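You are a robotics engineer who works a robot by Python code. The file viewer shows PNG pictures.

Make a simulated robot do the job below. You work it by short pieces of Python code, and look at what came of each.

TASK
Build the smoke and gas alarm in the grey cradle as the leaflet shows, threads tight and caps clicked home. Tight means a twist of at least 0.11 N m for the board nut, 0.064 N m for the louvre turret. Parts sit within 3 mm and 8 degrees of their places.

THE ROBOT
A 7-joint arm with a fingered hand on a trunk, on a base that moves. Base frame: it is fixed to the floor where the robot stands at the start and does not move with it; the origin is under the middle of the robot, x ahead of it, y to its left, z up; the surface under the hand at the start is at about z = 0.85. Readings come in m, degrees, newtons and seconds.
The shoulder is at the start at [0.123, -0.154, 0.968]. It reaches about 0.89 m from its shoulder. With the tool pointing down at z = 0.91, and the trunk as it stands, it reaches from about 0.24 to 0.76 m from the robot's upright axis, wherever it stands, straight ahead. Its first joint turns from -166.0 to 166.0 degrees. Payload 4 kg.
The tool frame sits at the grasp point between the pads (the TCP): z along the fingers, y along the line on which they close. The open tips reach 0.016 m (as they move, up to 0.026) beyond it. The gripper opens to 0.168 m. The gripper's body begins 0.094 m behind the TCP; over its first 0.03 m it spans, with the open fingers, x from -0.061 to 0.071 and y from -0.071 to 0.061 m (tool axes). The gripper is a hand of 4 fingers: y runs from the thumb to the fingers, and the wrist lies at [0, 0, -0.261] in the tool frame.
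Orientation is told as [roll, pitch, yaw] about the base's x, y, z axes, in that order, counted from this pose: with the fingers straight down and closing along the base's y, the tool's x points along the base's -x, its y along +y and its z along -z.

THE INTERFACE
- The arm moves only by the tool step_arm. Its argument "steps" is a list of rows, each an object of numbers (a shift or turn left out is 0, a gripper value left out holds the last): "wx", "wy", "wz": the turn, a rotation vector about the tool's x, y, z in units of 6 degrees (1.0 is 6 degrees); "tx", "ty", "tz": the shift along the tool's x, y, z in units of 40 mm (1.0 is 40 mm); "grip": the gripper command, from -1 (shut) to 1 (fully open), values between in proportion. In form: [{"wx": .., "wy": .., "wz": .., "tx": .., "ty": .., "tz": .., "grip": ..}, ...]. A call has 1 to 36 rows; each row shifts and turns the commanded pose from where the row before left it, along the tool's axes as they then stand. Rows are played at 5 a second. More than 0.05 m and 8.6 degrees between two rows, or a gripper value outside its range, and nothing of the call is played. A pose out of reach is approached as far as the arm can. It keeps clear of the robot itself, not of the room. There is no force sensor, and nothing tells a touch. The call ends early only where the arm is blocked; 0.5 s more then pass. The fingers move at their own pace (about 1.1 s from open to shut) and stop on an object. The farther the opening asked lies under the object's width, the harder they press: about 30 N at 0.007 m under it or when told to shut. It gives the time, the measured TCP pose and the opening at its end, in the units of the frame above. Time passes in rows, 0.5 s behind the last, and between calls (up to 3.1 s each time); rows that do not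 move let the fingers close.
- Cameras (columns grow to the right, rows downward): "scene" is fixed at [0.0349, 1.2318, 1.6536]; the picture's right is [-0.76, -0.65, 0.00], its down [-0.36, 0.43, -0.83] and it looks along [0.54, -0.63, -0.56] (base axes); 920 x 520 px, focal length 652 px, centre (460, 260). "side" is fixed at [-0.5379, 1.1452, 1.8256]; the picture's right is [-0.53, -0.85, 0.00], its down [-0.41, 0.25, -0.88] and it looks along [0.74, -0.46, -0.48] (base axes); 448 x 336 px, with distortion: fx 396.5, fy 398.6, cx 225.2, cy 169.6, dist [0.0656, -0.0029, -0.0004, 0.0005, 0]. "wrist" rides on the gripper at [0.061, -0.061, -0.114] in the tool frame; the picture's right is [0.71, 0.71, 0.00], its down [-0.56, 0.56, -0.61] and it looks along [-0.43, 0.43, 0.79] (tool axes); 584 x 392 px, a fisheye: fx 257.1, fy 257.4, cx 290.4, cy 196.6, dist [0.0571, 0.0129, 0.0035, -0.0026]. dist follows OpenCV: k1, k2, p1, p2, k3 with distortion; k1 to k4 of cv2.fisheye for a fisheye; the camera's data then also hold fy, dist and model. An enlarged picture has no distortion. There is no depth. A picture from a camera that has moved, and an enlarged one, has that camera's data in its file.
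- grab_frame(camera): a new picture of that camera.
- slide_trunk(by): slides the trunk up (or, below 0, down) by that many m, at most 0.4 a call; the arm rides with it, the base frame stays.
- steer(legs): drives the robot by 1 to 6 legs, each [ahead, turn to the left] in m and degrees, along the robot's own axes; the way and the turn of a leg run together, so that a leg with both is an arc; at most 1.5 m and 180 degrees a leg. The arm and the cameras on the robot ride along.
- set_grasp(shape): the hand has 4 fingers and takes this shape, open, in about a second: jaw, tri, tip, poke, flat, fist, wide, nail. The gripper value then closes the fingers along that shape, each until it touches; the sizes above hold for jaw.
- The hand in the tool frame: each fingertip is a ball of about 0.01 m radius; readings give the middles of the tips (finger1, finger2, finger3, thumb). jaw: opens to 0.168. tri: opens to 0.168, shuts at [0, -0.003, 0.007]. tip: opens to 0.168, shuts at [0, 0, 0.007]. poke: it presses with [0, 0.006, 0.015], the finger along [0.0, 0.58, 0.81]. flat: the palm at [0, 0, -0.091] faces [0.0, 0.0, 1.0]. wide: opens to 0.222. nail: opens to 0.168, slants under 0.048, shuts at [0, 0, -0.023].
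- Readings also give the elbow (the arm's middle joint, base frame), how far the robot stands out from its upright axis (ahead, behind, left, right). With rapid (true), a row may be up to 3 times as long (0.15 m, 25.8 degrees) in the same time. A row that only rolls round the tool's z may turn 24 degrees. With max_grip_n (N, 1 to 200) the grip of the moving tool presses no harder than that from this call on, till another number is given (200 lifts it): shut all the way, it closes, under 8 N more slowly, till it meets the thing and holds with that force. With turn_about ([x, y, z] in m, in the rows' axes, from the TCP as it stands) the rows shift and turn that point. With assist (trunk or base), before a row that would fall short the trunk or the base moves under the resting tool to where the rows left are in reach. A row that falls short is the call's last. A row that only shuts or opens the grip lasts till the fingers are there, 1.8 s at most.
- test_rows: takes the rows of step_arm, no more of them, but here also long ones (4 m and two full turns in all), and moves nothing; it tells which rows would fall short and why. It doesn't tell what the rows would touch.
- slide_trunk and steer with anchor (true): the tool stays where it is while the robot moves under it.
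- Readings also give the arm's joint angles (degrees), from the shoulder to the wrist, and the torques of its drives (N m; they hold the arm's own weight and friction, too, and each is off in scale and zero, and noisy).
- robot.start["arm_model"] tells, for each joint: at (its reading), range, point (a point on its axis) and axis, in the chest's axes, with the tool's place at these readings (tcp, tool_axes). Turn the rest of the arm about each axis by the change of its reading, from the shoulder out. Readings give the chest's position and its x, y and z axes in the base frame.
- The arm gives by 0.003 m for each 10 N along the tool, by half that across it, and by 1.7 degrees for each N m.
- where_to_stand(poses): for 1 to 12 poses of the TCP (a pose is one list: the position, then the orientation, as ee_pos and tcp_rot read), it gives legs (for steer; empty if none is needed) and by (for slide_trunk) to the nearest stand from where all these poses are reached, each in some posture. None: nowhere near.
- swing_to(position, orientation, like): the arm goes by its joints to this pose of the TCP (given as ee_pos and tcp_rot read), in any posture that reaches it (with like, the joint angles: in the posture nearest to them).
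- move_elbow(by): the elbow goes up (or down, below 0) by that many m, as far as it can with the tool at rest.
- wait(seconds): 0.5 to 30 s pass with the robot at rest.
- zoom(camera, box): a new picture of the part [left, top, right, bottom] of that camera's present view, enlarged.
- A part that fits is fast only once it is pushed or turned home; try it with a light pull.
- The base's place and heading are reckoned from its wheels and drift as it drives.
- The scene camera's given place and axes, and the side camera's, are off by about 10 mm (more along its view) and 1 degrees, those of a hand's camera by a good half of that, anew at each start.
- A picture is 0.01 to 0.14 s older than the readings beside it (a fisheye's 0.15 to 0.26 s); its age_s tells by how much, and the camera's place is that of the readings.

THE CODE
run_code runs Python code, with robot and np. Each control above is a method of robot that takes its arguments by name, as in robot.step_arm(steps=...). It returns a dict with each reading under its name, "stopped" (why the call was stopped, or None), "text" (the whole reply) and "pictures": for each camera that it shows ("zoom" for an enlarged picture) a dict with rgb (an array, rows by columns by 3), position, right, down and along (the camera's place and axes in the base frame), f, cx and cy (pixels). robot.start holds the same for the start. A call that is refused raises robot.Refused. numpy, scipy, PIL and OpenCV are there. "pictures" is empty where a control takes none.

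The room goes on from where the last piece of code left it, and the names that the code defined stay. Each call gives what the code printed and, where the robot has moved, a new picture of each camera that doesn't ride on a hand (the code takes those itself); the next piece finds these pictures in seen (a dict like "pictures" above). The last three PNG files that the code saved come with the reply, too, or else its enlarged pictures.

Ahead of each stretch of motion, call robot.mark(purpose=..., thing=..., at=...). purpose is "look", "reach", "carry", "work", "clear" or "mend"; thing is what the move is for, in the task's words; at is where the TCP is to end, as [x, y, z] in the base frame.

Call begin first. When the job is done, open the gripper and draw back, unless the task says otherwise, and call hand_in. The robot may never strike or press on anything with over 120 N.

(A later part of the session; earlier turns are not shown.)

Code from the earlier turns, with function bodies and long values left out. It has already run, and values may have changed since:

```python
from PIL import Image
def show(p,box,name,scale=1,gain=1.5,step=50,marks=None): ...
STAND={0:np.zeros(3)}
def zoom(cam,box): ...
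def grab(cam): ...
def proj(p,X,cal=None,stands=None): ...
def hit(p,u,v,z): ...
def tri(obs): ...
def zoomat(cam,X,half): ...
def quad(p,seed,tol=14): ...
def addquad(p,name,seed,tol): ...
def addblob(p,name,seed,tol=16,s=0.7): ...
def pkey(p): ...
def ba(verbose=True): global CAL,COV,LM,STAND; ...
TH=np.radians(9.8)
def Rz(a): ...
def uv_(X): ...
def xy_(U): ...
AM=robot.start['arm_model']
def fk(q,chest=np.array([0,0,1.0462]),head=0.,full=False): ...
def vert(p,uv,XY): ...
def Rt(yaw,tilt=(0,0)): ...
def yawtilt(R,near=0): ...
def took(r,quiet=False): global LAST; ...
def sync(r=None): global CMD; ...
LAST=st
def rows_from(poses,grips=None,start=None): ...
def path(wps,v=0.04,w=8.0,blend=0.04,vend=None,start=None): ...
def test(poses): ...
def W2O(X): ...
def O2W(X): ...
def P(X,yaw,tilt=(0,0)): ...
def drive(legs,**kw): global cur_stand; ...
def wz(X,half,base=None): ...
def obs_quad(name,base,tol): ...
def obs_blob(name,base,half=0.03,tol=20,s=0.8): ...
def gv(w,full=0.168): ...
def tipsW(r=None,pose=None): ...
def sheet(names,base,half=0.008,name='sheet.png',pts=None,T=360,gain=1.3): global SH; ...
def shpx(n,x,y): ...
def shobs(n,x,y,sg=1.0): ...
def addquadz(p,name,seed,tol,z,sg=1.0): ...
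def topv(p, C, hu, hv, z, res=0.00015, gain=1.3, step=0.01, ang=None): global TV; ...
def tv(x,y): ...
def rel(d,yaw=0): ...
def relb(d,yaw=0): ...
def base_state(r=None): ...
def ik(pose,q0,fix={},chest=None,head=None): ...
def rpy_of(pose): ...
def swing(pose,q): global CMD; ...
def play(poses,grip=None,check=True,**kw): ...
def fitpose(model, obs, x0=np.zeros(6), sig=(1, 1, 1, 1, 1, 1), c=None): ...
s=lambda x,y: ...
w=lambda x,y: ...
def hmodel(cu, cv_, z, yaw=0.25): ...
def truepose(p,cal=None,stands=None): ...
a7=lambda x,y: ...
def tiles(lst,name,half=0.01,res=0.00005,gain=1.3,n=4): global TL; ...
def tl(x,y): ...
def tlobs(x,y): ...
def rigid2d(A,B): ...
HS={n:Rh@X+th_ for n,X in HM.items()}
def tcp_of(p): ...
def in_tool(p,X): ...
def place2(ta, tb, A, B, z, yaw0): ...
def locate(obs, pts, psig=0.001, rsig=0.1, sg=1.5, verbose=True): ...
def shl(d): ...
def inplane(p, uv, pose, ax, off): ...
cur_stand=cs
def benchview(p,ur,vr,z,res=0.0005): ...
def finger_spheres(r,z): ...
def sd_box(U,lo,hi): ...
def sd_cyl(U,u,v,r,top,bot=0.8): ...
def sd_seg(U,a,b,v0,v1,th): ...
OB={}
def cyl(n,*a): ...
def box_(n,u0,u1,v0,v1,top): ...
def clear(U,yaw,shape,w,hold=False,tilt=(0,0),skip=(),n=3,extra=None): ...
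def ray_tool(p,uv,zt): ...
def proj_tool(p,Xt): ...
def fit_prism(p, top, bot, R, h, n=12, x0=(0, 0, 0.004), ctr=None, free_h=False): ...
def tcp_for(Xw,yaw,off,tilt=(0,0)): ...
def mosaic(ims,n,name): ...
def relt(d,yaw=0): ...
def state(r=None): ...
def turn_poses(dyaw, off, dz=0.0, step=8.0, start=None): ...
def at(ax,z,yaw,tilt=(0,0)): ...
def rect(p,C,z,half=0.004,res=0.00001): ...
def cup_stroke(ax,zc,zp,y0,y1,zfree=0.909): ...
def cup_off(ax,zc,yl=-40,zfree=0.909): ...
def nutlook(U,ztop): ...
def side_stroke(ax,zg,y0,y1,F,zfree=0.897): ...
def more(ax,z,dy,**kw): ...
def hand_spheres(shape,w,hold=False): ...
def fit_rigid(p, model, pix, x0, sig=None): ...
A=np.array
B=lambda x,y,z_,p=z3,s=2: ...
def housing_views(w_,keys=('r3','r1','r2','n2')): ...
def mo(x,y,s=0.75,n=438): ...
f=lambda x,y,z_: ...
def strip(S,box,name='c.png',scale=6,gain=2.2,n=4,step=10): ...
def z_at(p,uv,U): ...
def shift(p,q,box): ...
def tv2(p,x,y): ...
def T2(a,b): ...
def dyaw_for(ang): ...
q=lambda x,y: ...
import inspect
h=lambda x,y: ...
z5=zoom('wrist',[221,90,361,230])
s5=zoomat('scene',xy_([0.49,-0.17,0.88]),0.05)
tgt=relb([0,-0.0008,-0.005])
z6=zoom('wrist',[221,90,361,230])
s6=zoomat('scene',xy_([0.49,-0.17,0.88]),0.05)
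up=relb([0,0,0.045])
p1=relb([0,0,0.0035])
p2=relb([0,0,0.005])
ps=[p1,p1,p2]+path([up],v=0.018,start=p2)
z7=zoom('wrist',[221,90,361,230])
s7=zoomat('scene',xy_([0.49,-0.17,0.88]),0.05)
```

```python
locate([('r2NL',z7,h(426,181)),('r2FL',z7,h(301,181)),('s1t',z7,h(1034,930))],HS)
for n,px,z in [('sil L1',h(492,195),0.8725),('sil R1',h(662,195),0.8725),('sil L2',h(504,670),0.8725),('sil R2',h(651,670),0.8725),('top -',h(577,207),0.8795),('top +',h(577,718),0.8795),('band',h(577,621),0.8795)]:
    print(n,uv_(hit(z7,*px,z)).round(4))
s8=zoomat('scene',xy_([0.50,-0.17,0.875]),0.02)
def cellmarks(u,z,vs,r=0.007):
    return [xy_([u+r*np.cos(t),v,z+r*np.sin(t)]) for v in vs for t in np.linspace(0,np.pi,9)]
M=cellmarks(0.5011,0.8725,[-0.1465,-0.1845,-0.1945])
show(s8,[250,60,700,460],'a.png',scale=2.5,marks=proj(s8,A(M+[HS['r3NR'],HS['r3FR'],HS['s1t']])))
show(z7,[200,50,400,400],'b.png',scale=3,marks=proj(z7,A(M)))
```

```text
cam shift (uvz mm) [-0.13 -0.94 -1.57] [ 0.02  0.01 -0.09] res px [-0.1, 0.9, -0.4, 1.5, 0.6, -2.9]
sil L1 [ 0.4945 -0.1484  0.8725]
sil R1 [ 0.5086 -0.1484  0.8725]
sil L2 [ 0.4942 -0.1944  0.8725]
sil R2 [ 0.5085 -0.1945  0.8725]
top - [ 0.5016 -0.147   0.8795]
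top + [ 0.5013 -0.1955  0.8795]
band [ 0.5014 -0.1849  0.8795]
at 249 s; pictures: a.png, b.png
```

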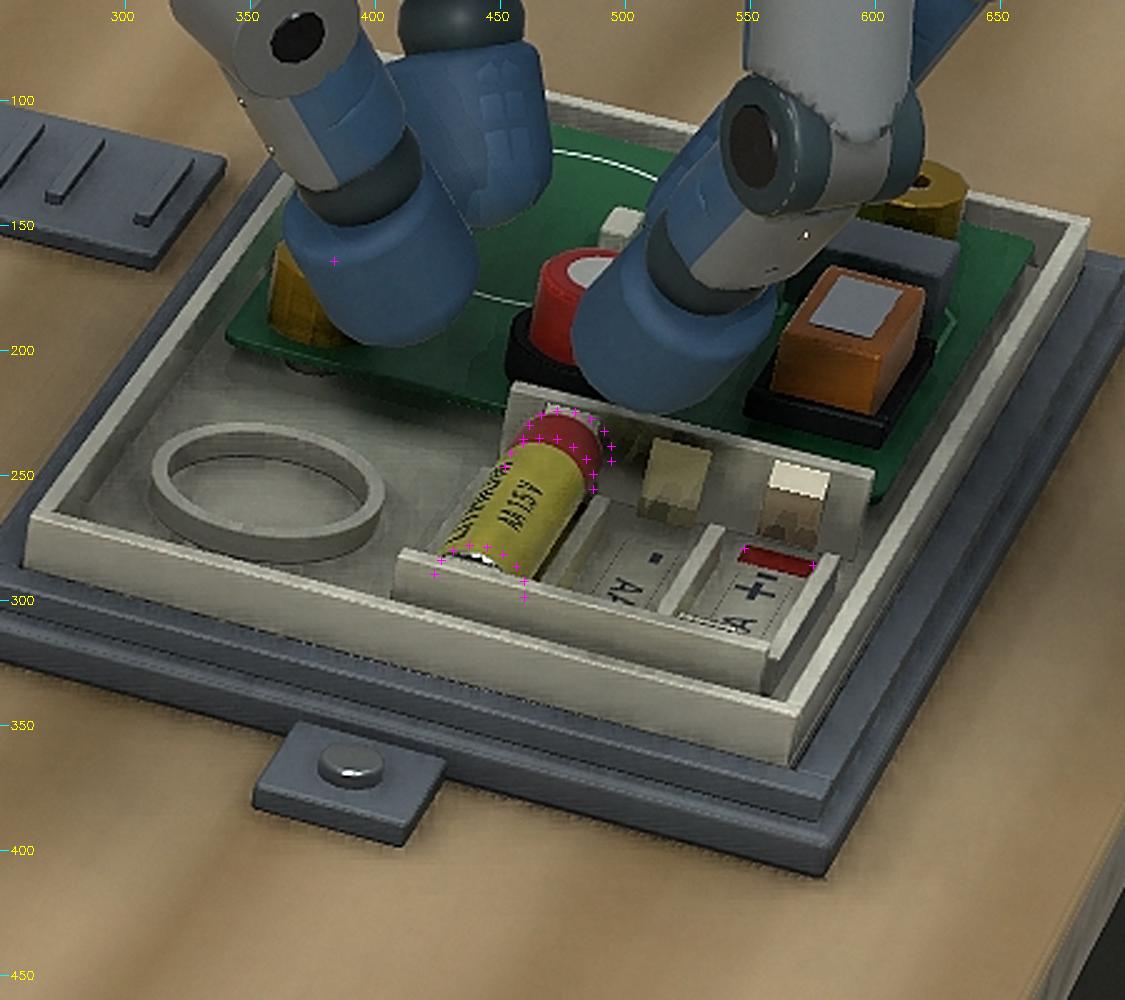

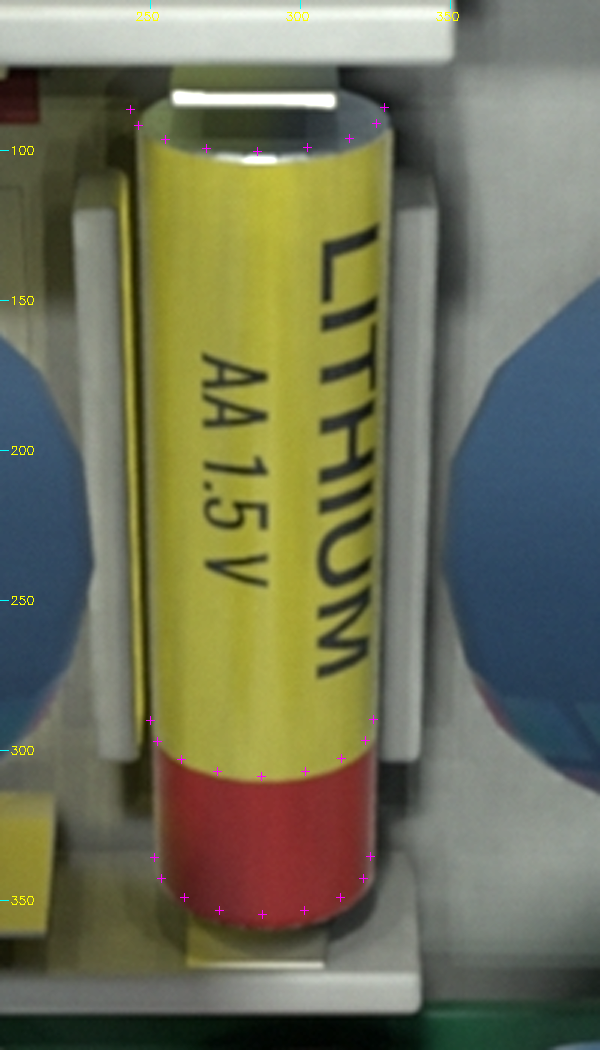

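```python
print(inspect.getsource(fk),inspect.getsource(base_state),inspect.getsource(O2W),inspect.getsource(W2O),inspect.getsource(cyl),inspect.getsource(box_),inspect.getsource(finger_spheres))
print(AM['range']); print(np.round(AM['point'],3)); print(np.round(AM['axis'],2)); print(AM['at'])
print(STAND, base_state()); print(LAST['robot x, y, heading'],LAST['stands out'],LAST['elbow'])
print(LAST['text'])
```

```text
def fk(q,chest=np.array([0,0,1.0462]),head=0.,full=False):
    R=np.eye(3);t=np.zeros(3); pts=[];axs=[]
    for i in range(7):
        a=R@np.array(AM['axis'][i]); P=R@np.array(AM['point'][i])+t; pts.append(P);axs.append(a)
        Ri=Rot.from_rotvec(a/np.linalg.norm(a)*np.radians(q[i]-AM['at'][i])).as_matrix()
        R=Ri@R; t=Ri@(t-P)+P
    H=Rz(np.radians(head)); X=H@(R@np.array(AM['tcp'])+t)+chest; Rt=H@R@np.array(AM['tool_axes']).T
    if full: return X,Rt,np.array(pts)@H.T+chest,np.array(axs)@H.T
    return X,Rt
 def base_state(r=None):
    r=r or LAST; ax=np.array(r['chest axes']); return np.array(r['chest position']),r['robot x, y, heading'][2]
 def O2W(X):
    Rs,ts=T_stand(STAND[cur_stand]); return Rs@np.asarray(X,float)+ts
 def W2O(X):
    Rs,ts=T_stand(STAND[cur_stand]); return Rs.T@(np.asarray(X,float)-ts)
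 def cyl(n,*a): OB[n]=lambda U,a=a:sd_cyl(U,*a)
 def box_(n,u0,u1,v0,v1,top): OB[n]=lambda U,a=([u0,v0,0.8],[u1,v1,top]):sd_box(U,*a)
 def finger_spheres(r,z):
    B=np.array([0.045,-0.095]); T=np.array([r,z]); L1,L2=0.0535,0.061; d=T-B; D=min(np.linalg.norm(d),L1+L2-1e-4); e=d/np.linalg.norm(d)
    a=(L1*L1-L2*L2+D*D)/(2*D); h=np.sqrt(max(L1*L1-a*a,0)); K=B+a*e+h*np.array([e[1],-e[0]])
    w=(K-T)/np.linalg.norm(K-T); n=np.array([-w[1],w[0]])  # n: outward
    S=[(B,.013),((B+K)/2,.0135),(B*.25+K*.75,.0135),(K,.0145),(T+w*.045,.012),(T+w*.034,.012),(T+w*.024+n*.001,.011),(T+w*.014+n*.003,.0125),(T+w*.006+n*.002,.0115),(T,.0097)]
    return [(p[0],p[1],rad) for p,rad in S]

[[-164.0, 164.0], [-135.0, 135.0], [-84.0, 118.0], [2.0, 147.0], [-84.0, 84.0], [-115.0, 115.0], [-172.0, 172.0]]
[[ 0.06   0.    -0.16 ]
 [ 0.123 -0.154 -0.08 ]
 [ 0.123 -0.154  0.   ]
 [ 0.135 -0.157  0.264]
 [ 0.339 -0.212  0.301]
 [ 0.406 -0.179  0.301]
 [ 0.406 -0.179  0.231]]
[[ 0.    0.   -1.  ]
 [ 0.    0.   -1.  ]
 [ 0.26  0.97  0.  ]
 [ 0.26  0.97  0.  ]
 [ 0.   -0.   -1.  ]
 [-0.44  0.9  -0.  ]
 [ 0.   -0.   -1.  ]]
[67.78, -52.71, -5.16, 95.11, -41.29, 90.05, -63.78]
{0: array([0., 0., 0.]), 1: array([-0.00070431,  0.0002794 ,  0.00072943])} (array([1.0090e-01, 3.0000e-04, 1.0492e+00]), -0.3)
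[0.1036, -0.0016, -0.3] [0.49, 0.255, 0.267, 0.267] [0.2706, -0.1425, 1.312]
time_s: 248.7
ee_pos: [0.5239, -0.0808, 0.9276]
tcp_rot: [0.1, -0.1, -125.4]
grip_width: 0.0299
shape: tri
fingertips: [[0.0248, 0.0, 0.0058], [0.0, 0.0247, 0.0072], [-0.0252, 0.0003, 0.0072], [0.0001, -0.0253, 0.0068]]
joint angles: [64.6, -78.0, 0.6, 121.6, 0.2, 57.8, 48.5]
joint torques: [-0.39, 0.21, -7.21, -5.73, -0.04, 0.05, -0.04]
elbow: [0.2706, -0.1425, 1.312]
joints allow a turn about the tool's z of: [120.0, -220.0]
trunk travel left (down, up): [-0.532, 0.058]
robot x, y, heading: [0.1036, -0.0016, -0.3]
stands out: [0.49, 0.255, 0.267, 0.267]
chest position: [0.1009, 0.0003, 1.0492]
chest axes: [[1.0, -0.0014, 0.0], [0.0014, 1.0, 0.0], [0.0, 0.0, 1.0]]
at 249 s; pictures: none, as the robot has not moved
```

```python
q0=A(LAST['joint angles']); ch,hd=base_state()
def armclear(q,chest,head,rad=(0.055,0.05,0.05),n=2):
    X,R,pts,ax=fk(q,chest,head,True); out=[]
    S=[(pts[3]+(pts[4]-pts[3])*s,rad[0],'fore') for s in np.linspace(0,1,12)]+[(pts[4]+(pts[5]-pts[4])*s,rad[1],'w5') for s in np.linspace(0,1,4)]+[(pts[2]+(pts[3]-pts[2])*s,0.06,'upper') for s in np.linspace(0,1,6)]
    C=A([uv_(O2W(s[0])) for s in S]); r=A([s[1] for s in S])
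    for k in ('L1','L2','L1s','L2s','back','right'):
        d=OB[k](C)-r; i=d.argmin(); out.append((round(float(d[i])*1000),k,S[i][2]))
    return sorted(out)[:n]
for dx in (0.09,0.105):
  for dz in (0,0.055):
    c=ch+[dx,0,dz]; print('dx',dx,'dz',dz,'axis',uv_(O2W(c)).round(3))
    for U,yaw in (([0.9265,-0.1095,0.872],-63.2),([0.9265,-0.1095,0.93],-63.2),([0.9265,-0.1095,0.96],-63.2),([0.921,-0.186,0.875],-125),([0.465,-0.17,0.885],-125.2)):
        q,e=ik(P(xy_(U),yaw),q0 if U[0]<0.6 else A([20,-30,60,30,0,80,0.]),fix={4:0},chest=c,head=0); print('  ',U,q.round(0),round(e,2),armclear(q,c,0))
for yaw in (-63.2,116.8,-153.2,26.8):
    print(yaw,clear([0.9265,-0.1095,0.872],yaw,'jaw',0.04,skip=('C3',),n=4))
```

```text
dx 0.09 dz 0 axis [ 0.188 -0.032  1.049]
   [0.9265, -0.1095, 0.872] [ 22. -33.  63.  35.   0.  82. -15.] 0.03 [(2, 'L2', 'fore'), (27, 'L1', 'w5')]
   [0.9265, -0.1095, 0.93] [ 16. -26.  60.  29.   0.  91. -17.] 0.03 [(30, 'L2', 'fore'), (51, 'back', 'w5')]
   [0.9265, -0.1095, 0.96] [ 10. -19.  59.  25.   0.  96. -18.] 0.03 [(46, 'L2', 'fore'), (51, 'back', 'w5')]
   [0.921, -0.186, 0.875] [ 22. -25.  61.  37.   0.  81.  39.] 0.02 [(-24, 'L2', 'fore'), (57, 'back', 'w5')]
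   [0.465, -0.17, 0.885] [ 74. -94. -15. 147.   0.  48.  55.] 0.01 [(267, 'L2', 'w5'), (290, 'L2s', 'w5')]
dx 0.09 dz 0.055 axis [ 0.188 -0.032  1.104]
   [0.9265, -0.1095, 0.872] [ 24. -36.  68.  37.   0.  75. -14.] 0.02 [(8, 'L2', 'fore'), (27, 'L1', 'w5')]
   [0.9265, -0.1095, 0.93] [ 21. -33.  63.  35.   0.  83. -15.] 0.03 [(42, 'L2', 'fore'), (51, 'back', 'w5')]
   [0.9265, -0.1095, 0.96] [ 19. -30.  61.  32.   0.  87. -16.] 0.03 [(51, 'back', 'w5'), (62, 'L2', 'fore')]
   [0.921, -0.186, 0.875] [ 24. -28.  65.  41.   0.  74.  39.] 0.02 [(-10, 'L2', 'fore'), (57, 'back', 'w5')]
   [0.465, -0.17, 0.885] [  80. -100.    0.  147.    0.   33.   55.] 0.0 [(267, 'L2', 'w5'), (290, 'L2s', 'w5')]
dx 0.105 dz 0 axis [ 0.202 -0.034  1.049]
   [0.9265, -0.1095, 0.872] [ 27. -40.  60.  41.   0.  79. -13.] 0.02 [(2, 'L2', 'fore'), (27, 'L1', 'w5')]
   [0.9265, -0.1095, 0.93] [ 23. -35.  56.  36.   0.  88. -14.] 0.03 [(33, 'L2', 'fore'), (51, 'back', 'w5')]
   [0.9265, -0.1095, 0.96] [ 19. -30.  55.  32.   0.  93. -15.] 0.03 [(49, 'L2', 'fore'), (51, 'back', 'w5')]
   [0.921, -0.186, 0.875] [ 27. -32.  57.  45.   0.  78.  40.] 0.02 [(-17, 'L2', 'fore'), (57, 'back', 'w5')]
   [0.465, -0.17, 0.885] [  79. -100.  -15.  147.    0.   48.   56.] 0.01 [(267, 'L2', 'w5'), (290, 'L2s', 'w5')]
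dx 0.105 dz 0.055 axis [ 0.202 -0.034  1.104]
   [0.9265, -0.1095, 0.872] [ 29. -42.  65.  43.   0.  73. -13.] 0.02 [(9, 'L2', 'fore'), (27, 'L1', 'w5')]
   [0.9265, -0.1095, 0.93] [ 27. -40.  60.  40.   0.  80. -13.] 0.03 [(45, 'L2', 'fore'), (51, 'back', 'w5')]
   [0.9265, -0.1095, 0.96] [ 25. -38.  58.  38.   0.  84. -14.] 0.03 [(51, 'back', 'w5'), (65, 'L2', 'fore')]
   [0.921, -0.186, 0.875] [ 28. -34.  62.  48.   0.  71.  41.] 0.02 [(-5, 'L2', 'fore'), (57, 'back', 'w5')]
   [0.465, -0.17, 0.885] [  85. -105.    0.  147.    0.   33.   55.] 0.0 [(267, 'L2', 'w5'), (290, 'L2s', 'w5')]
-63.2 [(12.4, 'L1', 'palm'), (19.8, 'teal', 'f37'), (25.0, 'L1f', 'f17'), (27.4, 'back', 'f23')]
116.8 [(-1.4, 'back', 'cam'), (12.4, 'L1', 'palm'), (19.8, 'teal', 'f17'), (25.0, 'L1f', 'f37')]
-153.2 [(12.4, 'L1', 'palm'), (19.8, 'teal', 'f27'), (25.0, 'L1f', 'th7'), (27.4, 'back', 'f13')]
26.8 [(12.4, 'L1', 'palm'), (19.8, 'teal', 'th7'), (25.0, 'L1f', 'f27'), (27.4, 'back', 'f33')]
at 249 s; pictures: none, as the robot has not moved
```

```python
sa=zoom('scene',[560,130,920,520]); da=zoom('side',[260,100,448,336])
show(sa,[0,0,920,520],'a.png',scale=2,gain=2.0); show(da,[0,0,448,448],'b.png',scale=3,gain=2.0)
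dd=grab('side'); show(dd,[0,0,448,336],'c.png',scale=2.6,gain=1.8)
print(sa['rgb'].shape,da['rgb'].shape)
print(robot.where_to_stand(poses=[list(map(float,W2O(xy_([0.9768,0.863,0.872]))))+[0,0,64.4]])['text'])
```

```text
(520, 920, 3) (333, 448, 3)
legs: [[0.0, 71.6], [0.7115, 0.0], [0.0, -41.6]]
by: -0.1
at 249 s; pictures: scene, side, a.png, b.png, c.png
```

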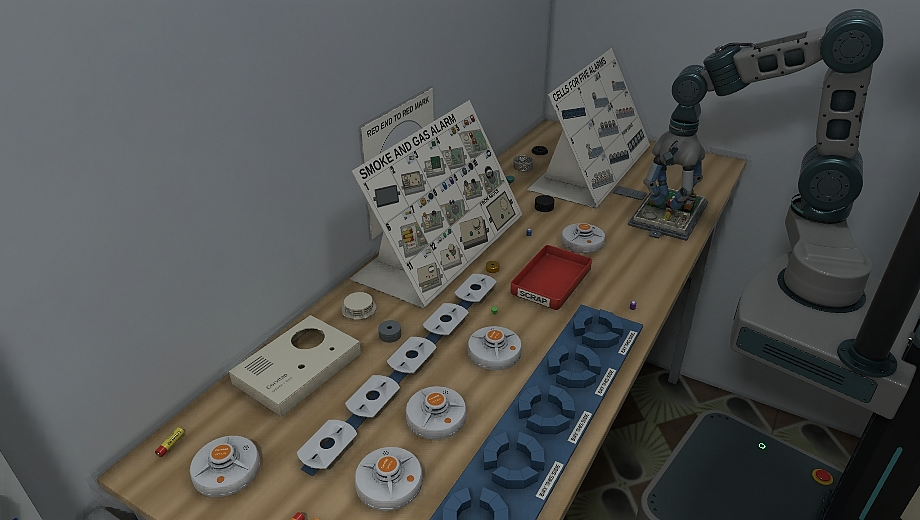

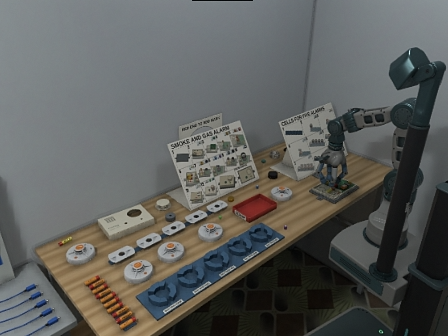

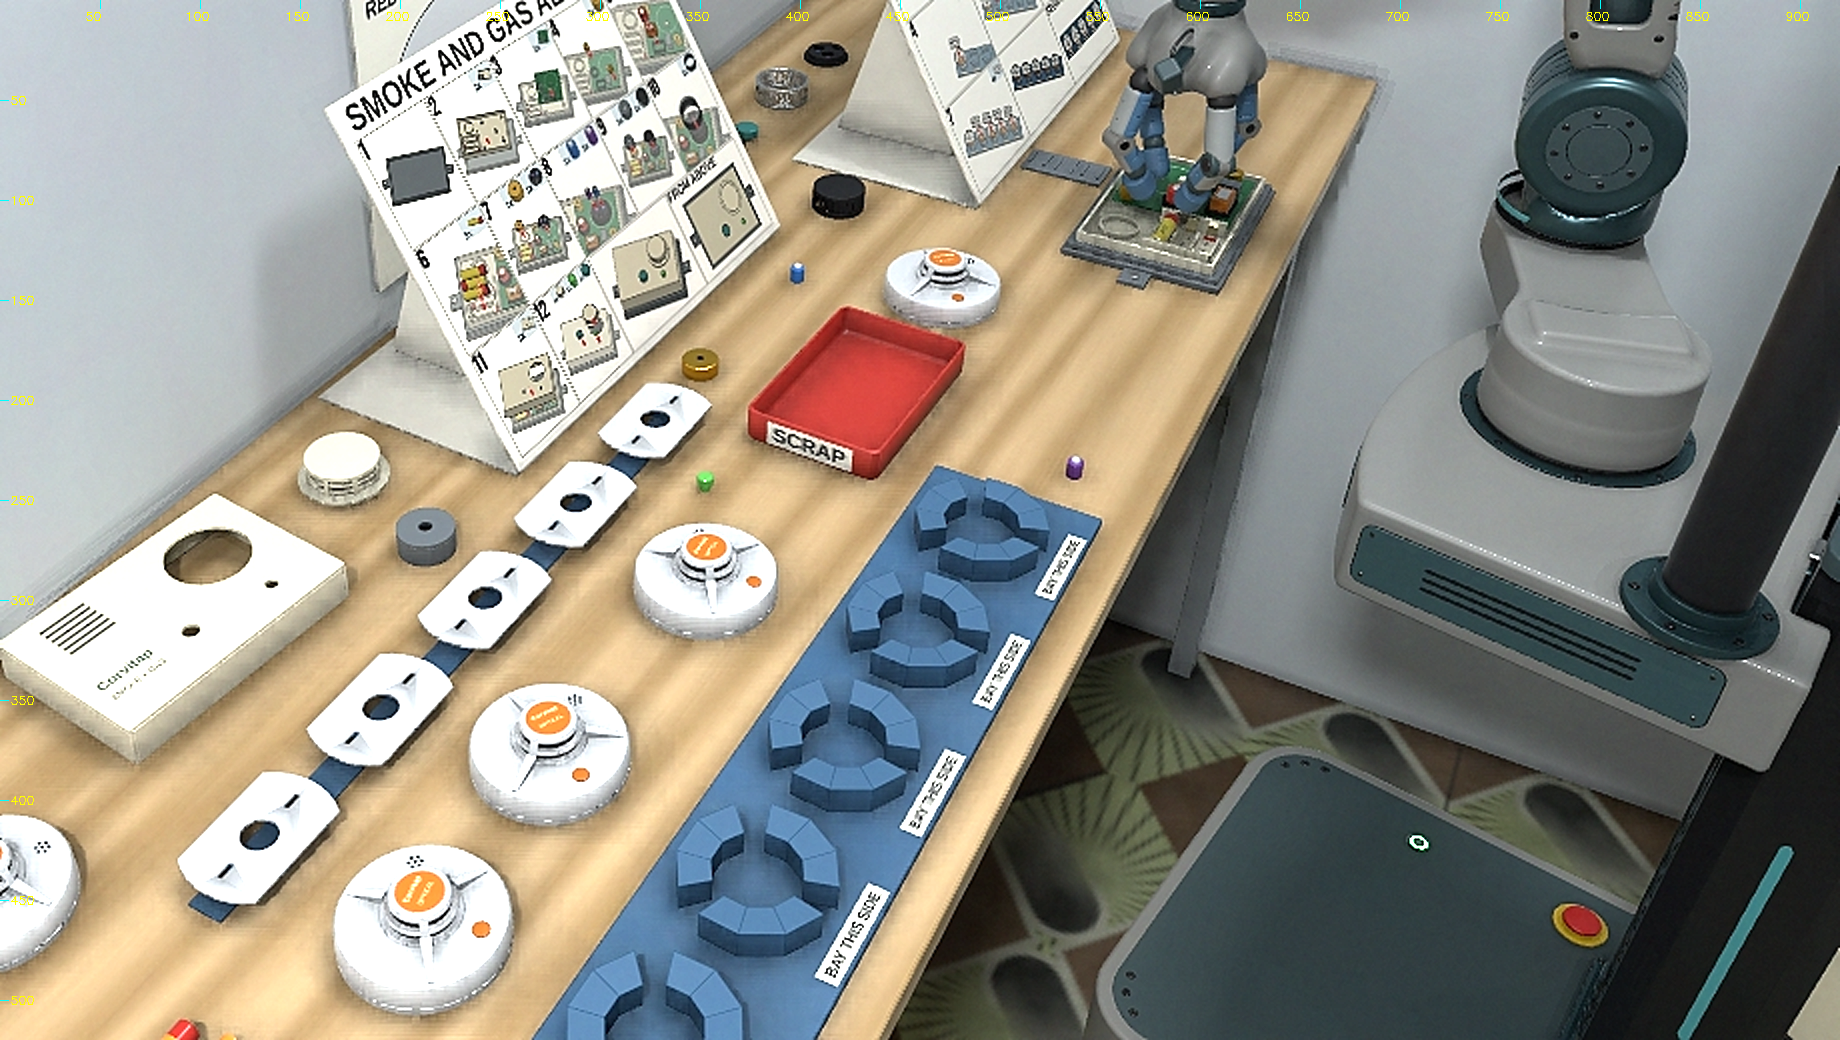

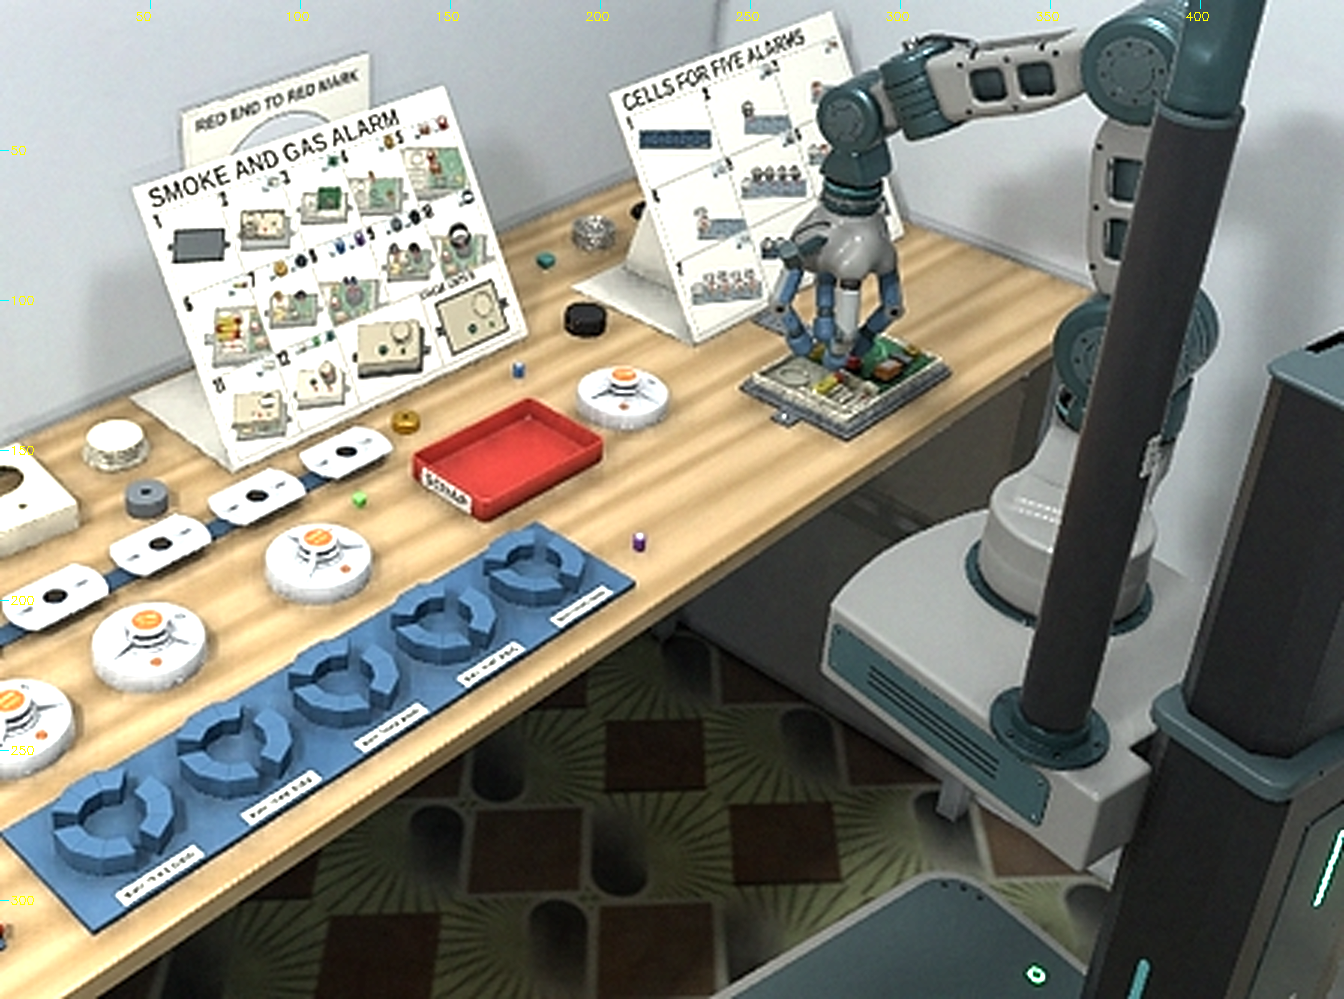

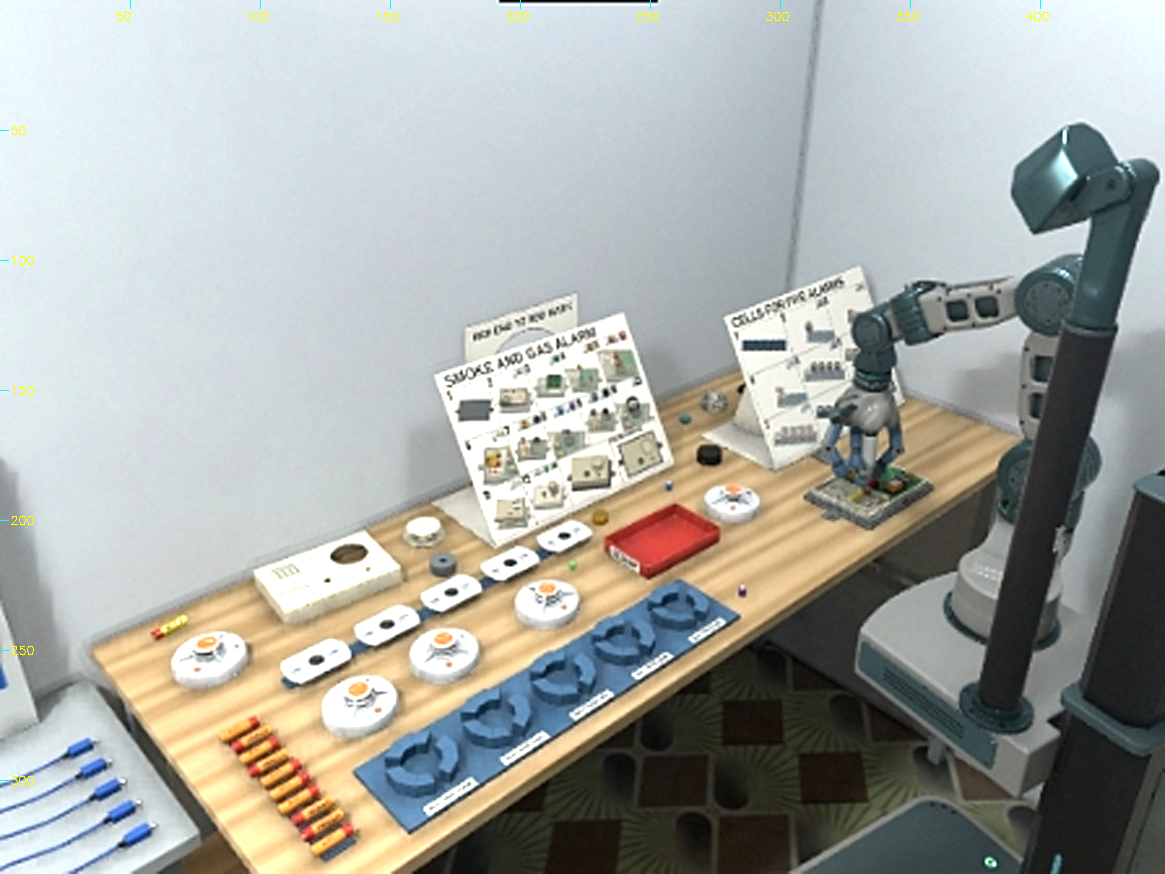

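```python
rx=A([0.1036,-0.0016,0])
for n,a,b in [('front-left top',(1352,492),(833,602)),('rear-left top',(1808,688),(1098,795)),('rear-left bot',(1765,770),(1085,868)),('front-left bot',(1338,585),(824,668)),('base mark',(1418,843),(1036,974)),('base FR corner',(1285,745),(945,873))]:
    X,e=tri([(sa,A(a)/2),(da,A(b)/3)]); print(n,(X-rx).round(3),e)
for b in [(833,602),(850,577),(880,552),(920,530),(960,515),(990,510)]:
    print((hit(da,b[0]/3,b[1]/3,0.885)-rx).round(3))
for a in [(1352,492),(1362,440),(1385,400),(1420,362),(1460,338),(1495,325)]:
    print((hit(sa,a[0]/2,a[1]/2,0.885)-rx).round(3))
for a in [(1285,745),(1245,770),(1110,945),(1097,990),(1120,1035),(1330,752),(1630,905)]:
    print('base',(hit(sa,a[0]/2,a[1]/2,0.30)-rx).round(3))
print('cart',[uv_(hit(dd,x/2.6,y/2.6,z)).round(3) for x,y,z in [(200,835,0.8),(85,680,0.8),(200,835,0.75),(85,680,0.75)]], 'bench left',uv_(hit(dd,90/2.6,648/2.6,0.8515)).round(3),uv_(hit(dd,250/2.6,872/2.6,0.8515)).round(3))
```

```text
front-left top [0.152 0.177 0.873] [np.float64(2.59), np.float64(2.59)]
rear-left top [-0.132  0.193  0.884] [np.float64(2.06), np.float64(2.06)]
rear-left bot [-0.132  0.184  0.804] [np.float64(1.48), np.float64(1.48)]
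front-left bot [0.142 0.188 0.805] [np.float64(1.76), np.float64(1.76)]
base mark [ 0.074 -0.167  0.249] [np.float64(0.55), np.float64(0.55)]
base FR corner [ 0.224 -0.188  0.263] [np.float64(3.61), np.float64(3.61)]
[0.14  0.192 0.885]
[0.157 0.154 0.885]
[0.168 0.104 0.885]
[0.172 0.048 0.885]
[ 0.168 -0.002  0.885]
[ 0.159 -0.032  0.885]
[0.15  0.189 0.885]
[0.167 0.126 0.885]
[0.173 0.066 0.885]
[ 0.171 -0.     0.885]
[ 0.158 -0.053  0.885]
[ 0.143 -0.089  0.885]
base [ 0.218 -0.155  0.3  ]
base [ 0.235 -0.096  0.3  ]
base [0.241 0.183 0.3  ]
base [0.228 0.233 0.3  ]
base [0.191 0.261 0.3  ]
base [ 0.179 -0.175  0.3  ]
base [-0.109 -0.169  0.3  ]
cart [array([0.637, 0.985, 0.8  ]), array([1.017, 0.991, 0.8  ]), array([0.684, 0.973, 0.75 ]), array([1.083, 0.979, 0.75 ])] bench left [1.014 0.973 0.851] [0.502 0.977 0.852]
at 249 s; pictures: none, as the robot has not moved
```

```python
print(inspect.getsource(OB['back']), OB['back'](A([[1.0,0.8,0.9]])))
def tiltv(deg,dirb):
    # lean so that the fingers point toward bench direction dirb by deg; returns world rotvec (deg)
    a=np.radians(dirb)+TH; return np.array([np.sin(a),-np.cos(a)])*deg
print(uv_(Rt(64.4,tiltv(15,9.6))[:,2]))
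for t in (8,12,16,20):
    for w in (0.021,0.04):
        tl=tiltv(t,9.6); R=Rz(-TH)@Rt(64.4,tl); U=A([0.9768,0.863,0.8585])-R[:,2]*0.0135
        print(t,w,U.round(4),clear(U,64.4,'jaw',w,tilt=tl,skip=('C2',),n=3))
c2=zoomat('scene',xy_([0.99,0.87,0.86]),0.07); show(c2,[0,0,920,520],'a.png',scale=1.6,gain=1.6,marks=proj(c2,A([xy_([u,v,0.8515]) for u in (1.015,1.03) for v in (0.8,0.85,0.9,0.975)]+[xy_([0.9768,0.863,0.8585])])))
```

```text
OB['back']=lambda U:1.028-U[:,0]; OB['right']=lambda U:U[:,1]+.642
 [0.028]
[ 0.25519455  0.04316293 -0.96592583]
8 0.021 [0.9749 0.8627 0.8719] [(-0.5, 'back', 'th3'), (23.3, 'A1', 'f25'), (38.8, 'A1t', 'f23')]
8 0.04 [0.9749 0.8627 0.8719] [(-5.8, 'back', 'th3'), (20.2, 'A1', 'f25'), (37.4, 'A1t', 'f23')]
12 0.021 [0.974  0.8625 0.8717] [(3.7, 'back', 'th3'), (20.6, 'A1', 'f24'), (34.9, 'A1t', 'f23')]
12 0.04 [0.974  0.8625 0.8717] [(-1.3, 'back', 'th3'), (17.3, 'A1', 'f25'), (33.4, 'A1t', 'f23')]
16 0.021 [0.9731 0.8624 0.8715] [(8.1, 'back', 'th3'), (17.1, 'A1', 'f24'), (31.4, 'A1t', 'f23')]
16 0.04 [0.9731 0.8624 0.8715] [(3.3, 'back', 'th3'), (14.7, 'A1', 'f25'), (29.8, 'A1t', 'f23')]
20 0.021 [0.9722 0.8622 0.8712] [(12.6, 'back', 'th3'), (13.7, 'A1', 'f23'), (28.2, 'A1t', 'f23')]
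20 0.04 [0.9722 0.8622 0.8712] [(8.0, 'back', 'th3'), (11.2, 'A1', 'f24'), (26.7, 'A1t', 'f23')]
at 249 s; pictures: a.png
```

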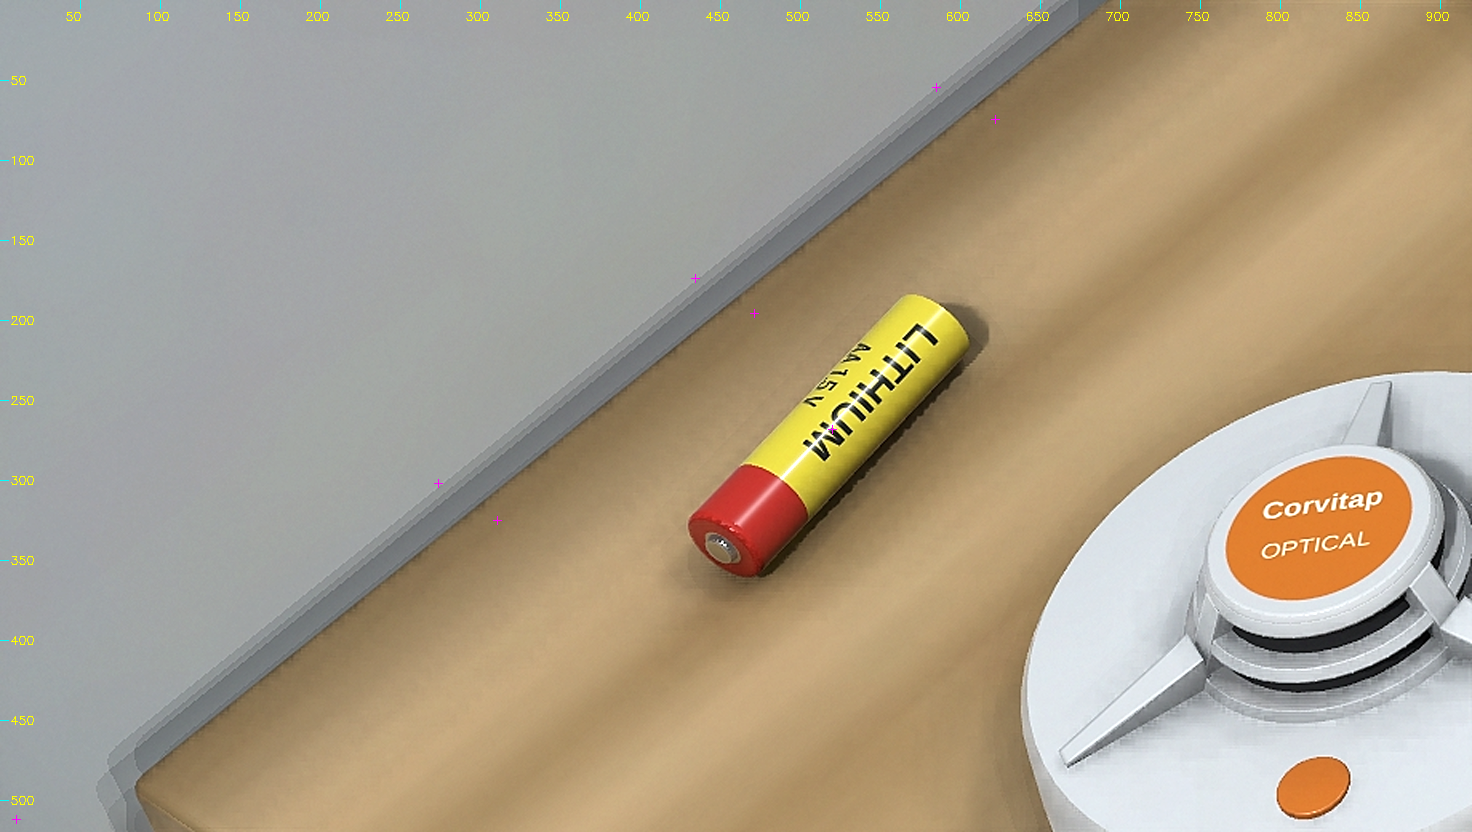

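```python
OB['C1']=lambda U:sd_box(U,[0.494,-0.1955,0.8],[0.5082,-0.1465,0.8795])
tgt=P(A([0.53,-0.06,0.97]),-45); robot.mark(purpose='clear',thing='yellow cell',at=[float(x) for x in tgt[:3]])
mid=relb([0,0,0.025],10)
r=play(path([mid,tgt],v=0.02,w=8.3,blend=0.01),grip=gv(0.04))
robot.mark(purpose='reach',thing='yellow cell',at=[float(x) for x in W2O(xy_([0.973,0.862,0.872]))])
print(uv_(O2W(A(r['robot x, y, heading'])*[1,1,0])))
r=drive([[0.0,100.0]])
wf=grab('wrist'); show(wf,[0,0,584,392],'a.png',scale=2,gain=1.4)
```

```text
t 251.5 stopped None ee [0.5303, -0.06, 0.9703] [0.0, -0.1, -44.9] w 0.0391 
 q [62.1, -78.7, -2.1, 115.3, -0.1, 66.8, -28.5] tau [-0.11, 0.31, -7.16, -6.13, -0.01, 0.1, -0.03] chest [0.101, 0.0003, 1.0492]
 meas-cmd mm [-0.4  0.7  0.3] deg [ 0.14 -0.07 -0.07]
[ 0.10118343 -0.01874088  0.        ]
t 256.0 stopped None ee [0.0829, 0.432, 0.9701] [0.1, 0.0, 55.5] w 0.0391 
 q [62.1, -78.6, -2.1, 115.4, 0.0, 66.7, -28.5] tau [0.52, 0.16, -7.5, -5.72, -0.15, 0.0, 0.0] chest [0.1009, 0.0, 1.0492]
[0.1019, -0.0036, 100.5] [0.491, 0.255, 0.267, 0.267]
at 256 s; pictures: scene, side, a.png
```

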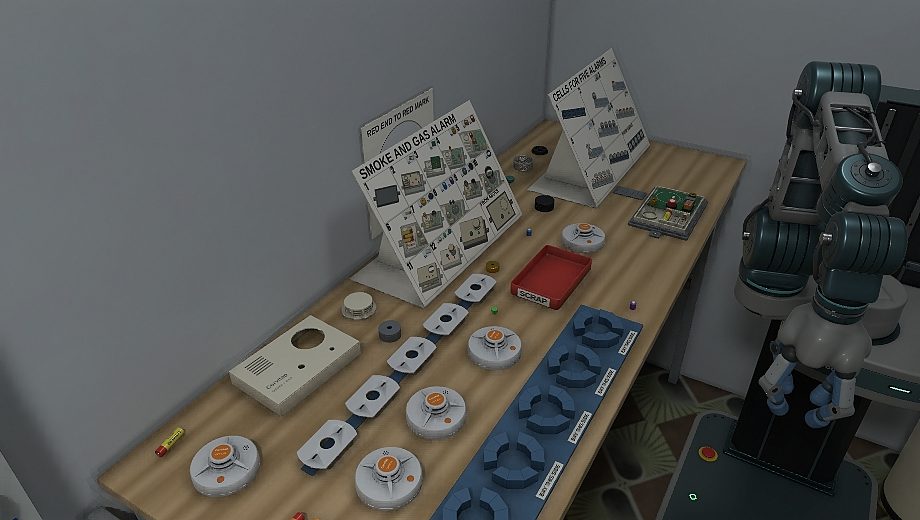

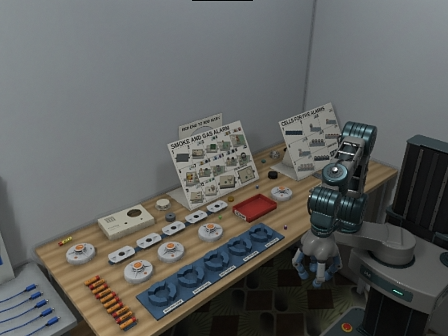

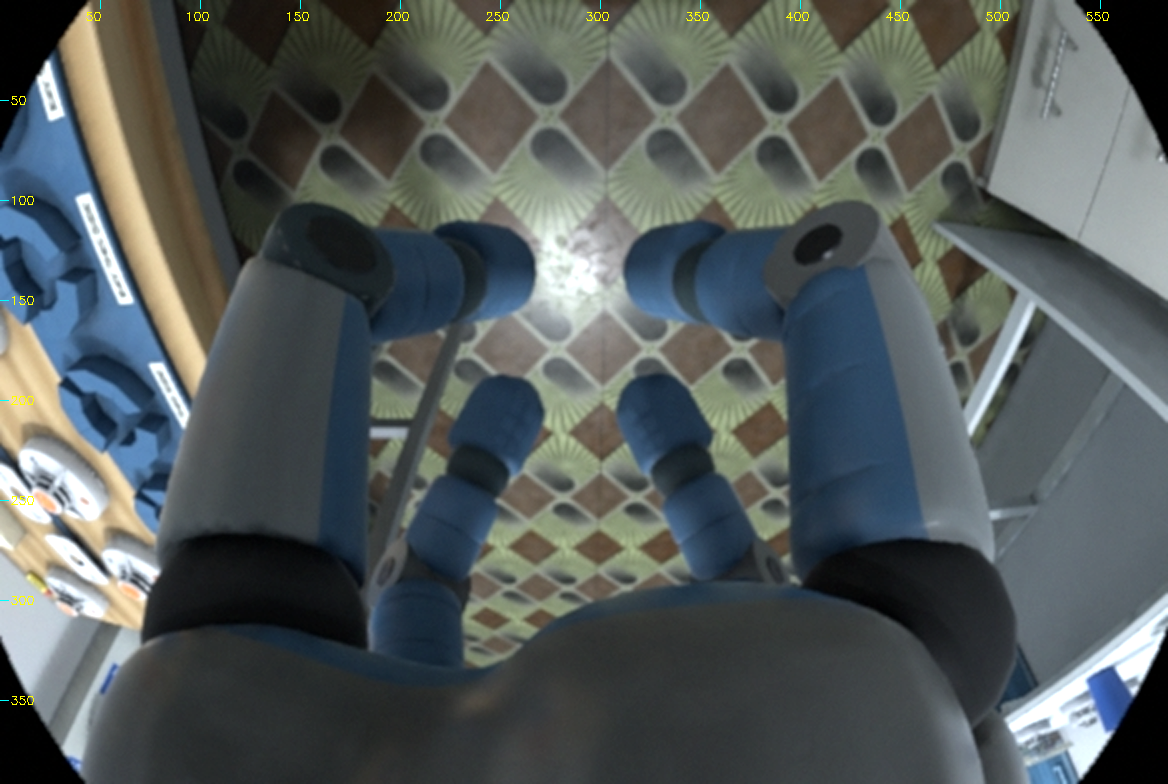

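```python
for n,p,z in [('leg foot',(462,318),0),('leg foot2',(448,322),0),('cab corner',(988,185),0.0),('cab',(1020,20),0.0),('desk foot',(938,226),0),('desk foot',(1168,420),0),('leg top',(372,590),0.5),('apron a',(160,20),0.77),('apron b',(235,270),0.77),('edge',(100,30),0.8515),('edge',(190,340),0.8515)]:
    print(n,uv_(hit(wf,p[0]/2,p[1]/2,z)).round(3))
im=topv(wf,[0.1,0.7],0.9,0.9,0.0,res=0.002,gain=1.6,step=0.2); Image.fromarray(im).save('a.png')
zl=zoom('wrist',[170,130,290,310]); show(zl,[0,0,584,600],'b.png',scale=1.6,gain=1.8)
```

```text
leg foot [0.434 0.949 0.   ]
leg foot2 [0.471 0.96  0.   ]
cab corner [-0.845  0.528  0.   ]
cab [-0.811  0.135  0.   ]
desk foot [-0.729  0.652  0.   ]
desk foot [-2.472  1.306  0.   ]
leg top [0.626 1.375 0.5  ]
apron a [0.417 0.288 0.77 ]
apron b [0.407 0.468 0.77 ]
edge [0.389 0.296 0.852]
edge [0.395 0.478 0.852]
at 256 s; pictures: a.png, b.png
```

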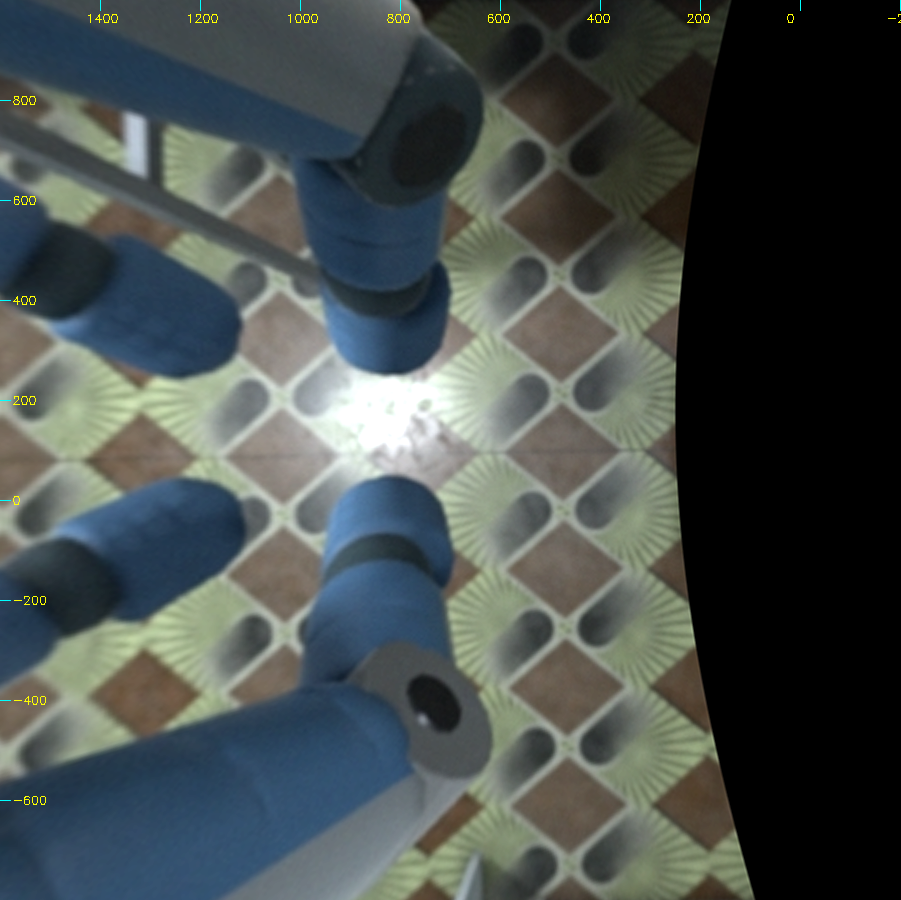

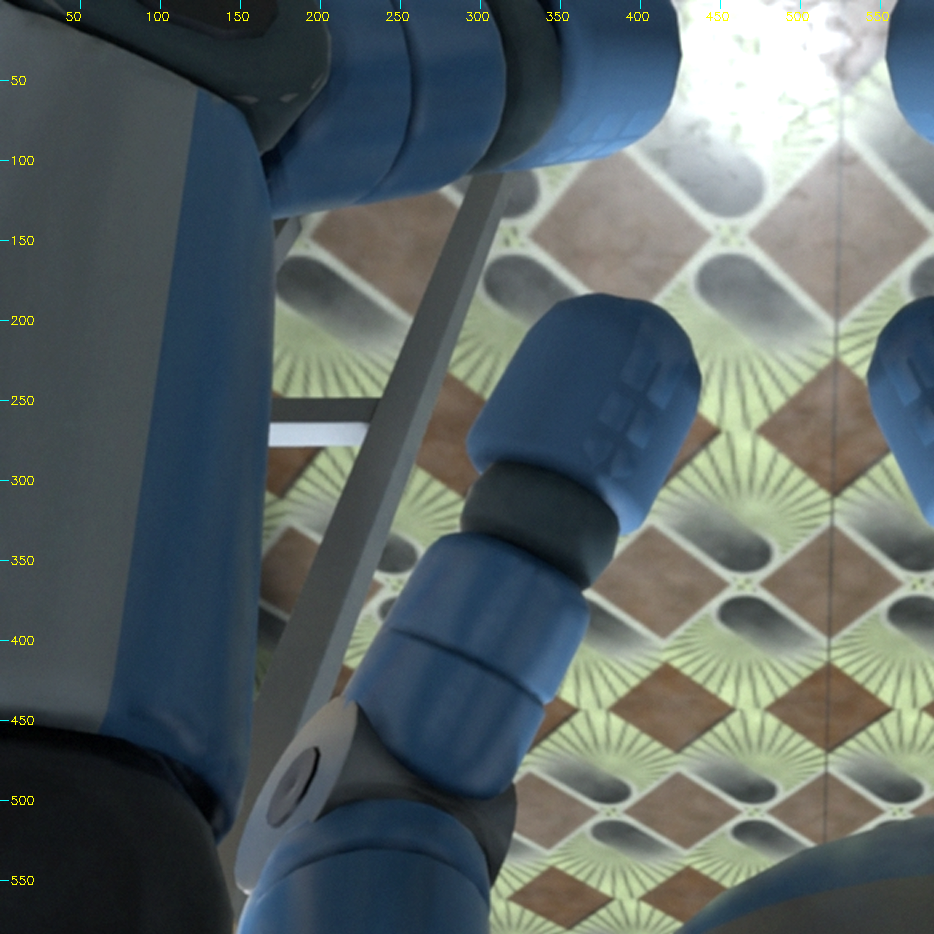

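```python
def robpos():
    p=LAST['robot x, y, heading']; return uv_(O2W(A([p[0],p[1],0])))[:2].round(4), round(p[2]+np.degrees(STAND[cur_stand][2]-TH),2)
R_=0.135
r=drive([[0.61,0.0],[R_*np.radians(70.7),-70.7]]); print(r['text'][:200]); print(robpos())
wg=grab('wrist'); show(wg,[0,0,584,392],'a.png',scale=2,gain=1.2)
```

```text
t 262.5 stopped None ee [0.4583, 0.8959, 0.971] [0.2, -0.1, -15.2] w 0.0391 
 q [62.1, -78.5, -2.0, 115.3, -0.1, 66.7, -28.5] tau [0.05, -0.32, -7.37, -5.86, 0.07, -0.01, -0.02] chest [0.0549, 0.7357, 1.048]
[0.0574, 0.7361, 29.7] [0.492, 0.261, 0.267, 0.267]
time_s: 262.5
ee_pos: [0.4583, 0.8959, 0.971]
tcp_rot: [0.2, -0.1, -15.2]
grip_width: 0.0391
shape: tri
fingertips: [[0.0301, 0.0005, 0.0076], [-0.0002, 0.0295, 0.0073], [-0.0304, 0.0002, 0.0066], [0.
(array([0.1807, 0.7161]), np.float64(19.94))
at 262 s; pictures: scene, side, a.png
```

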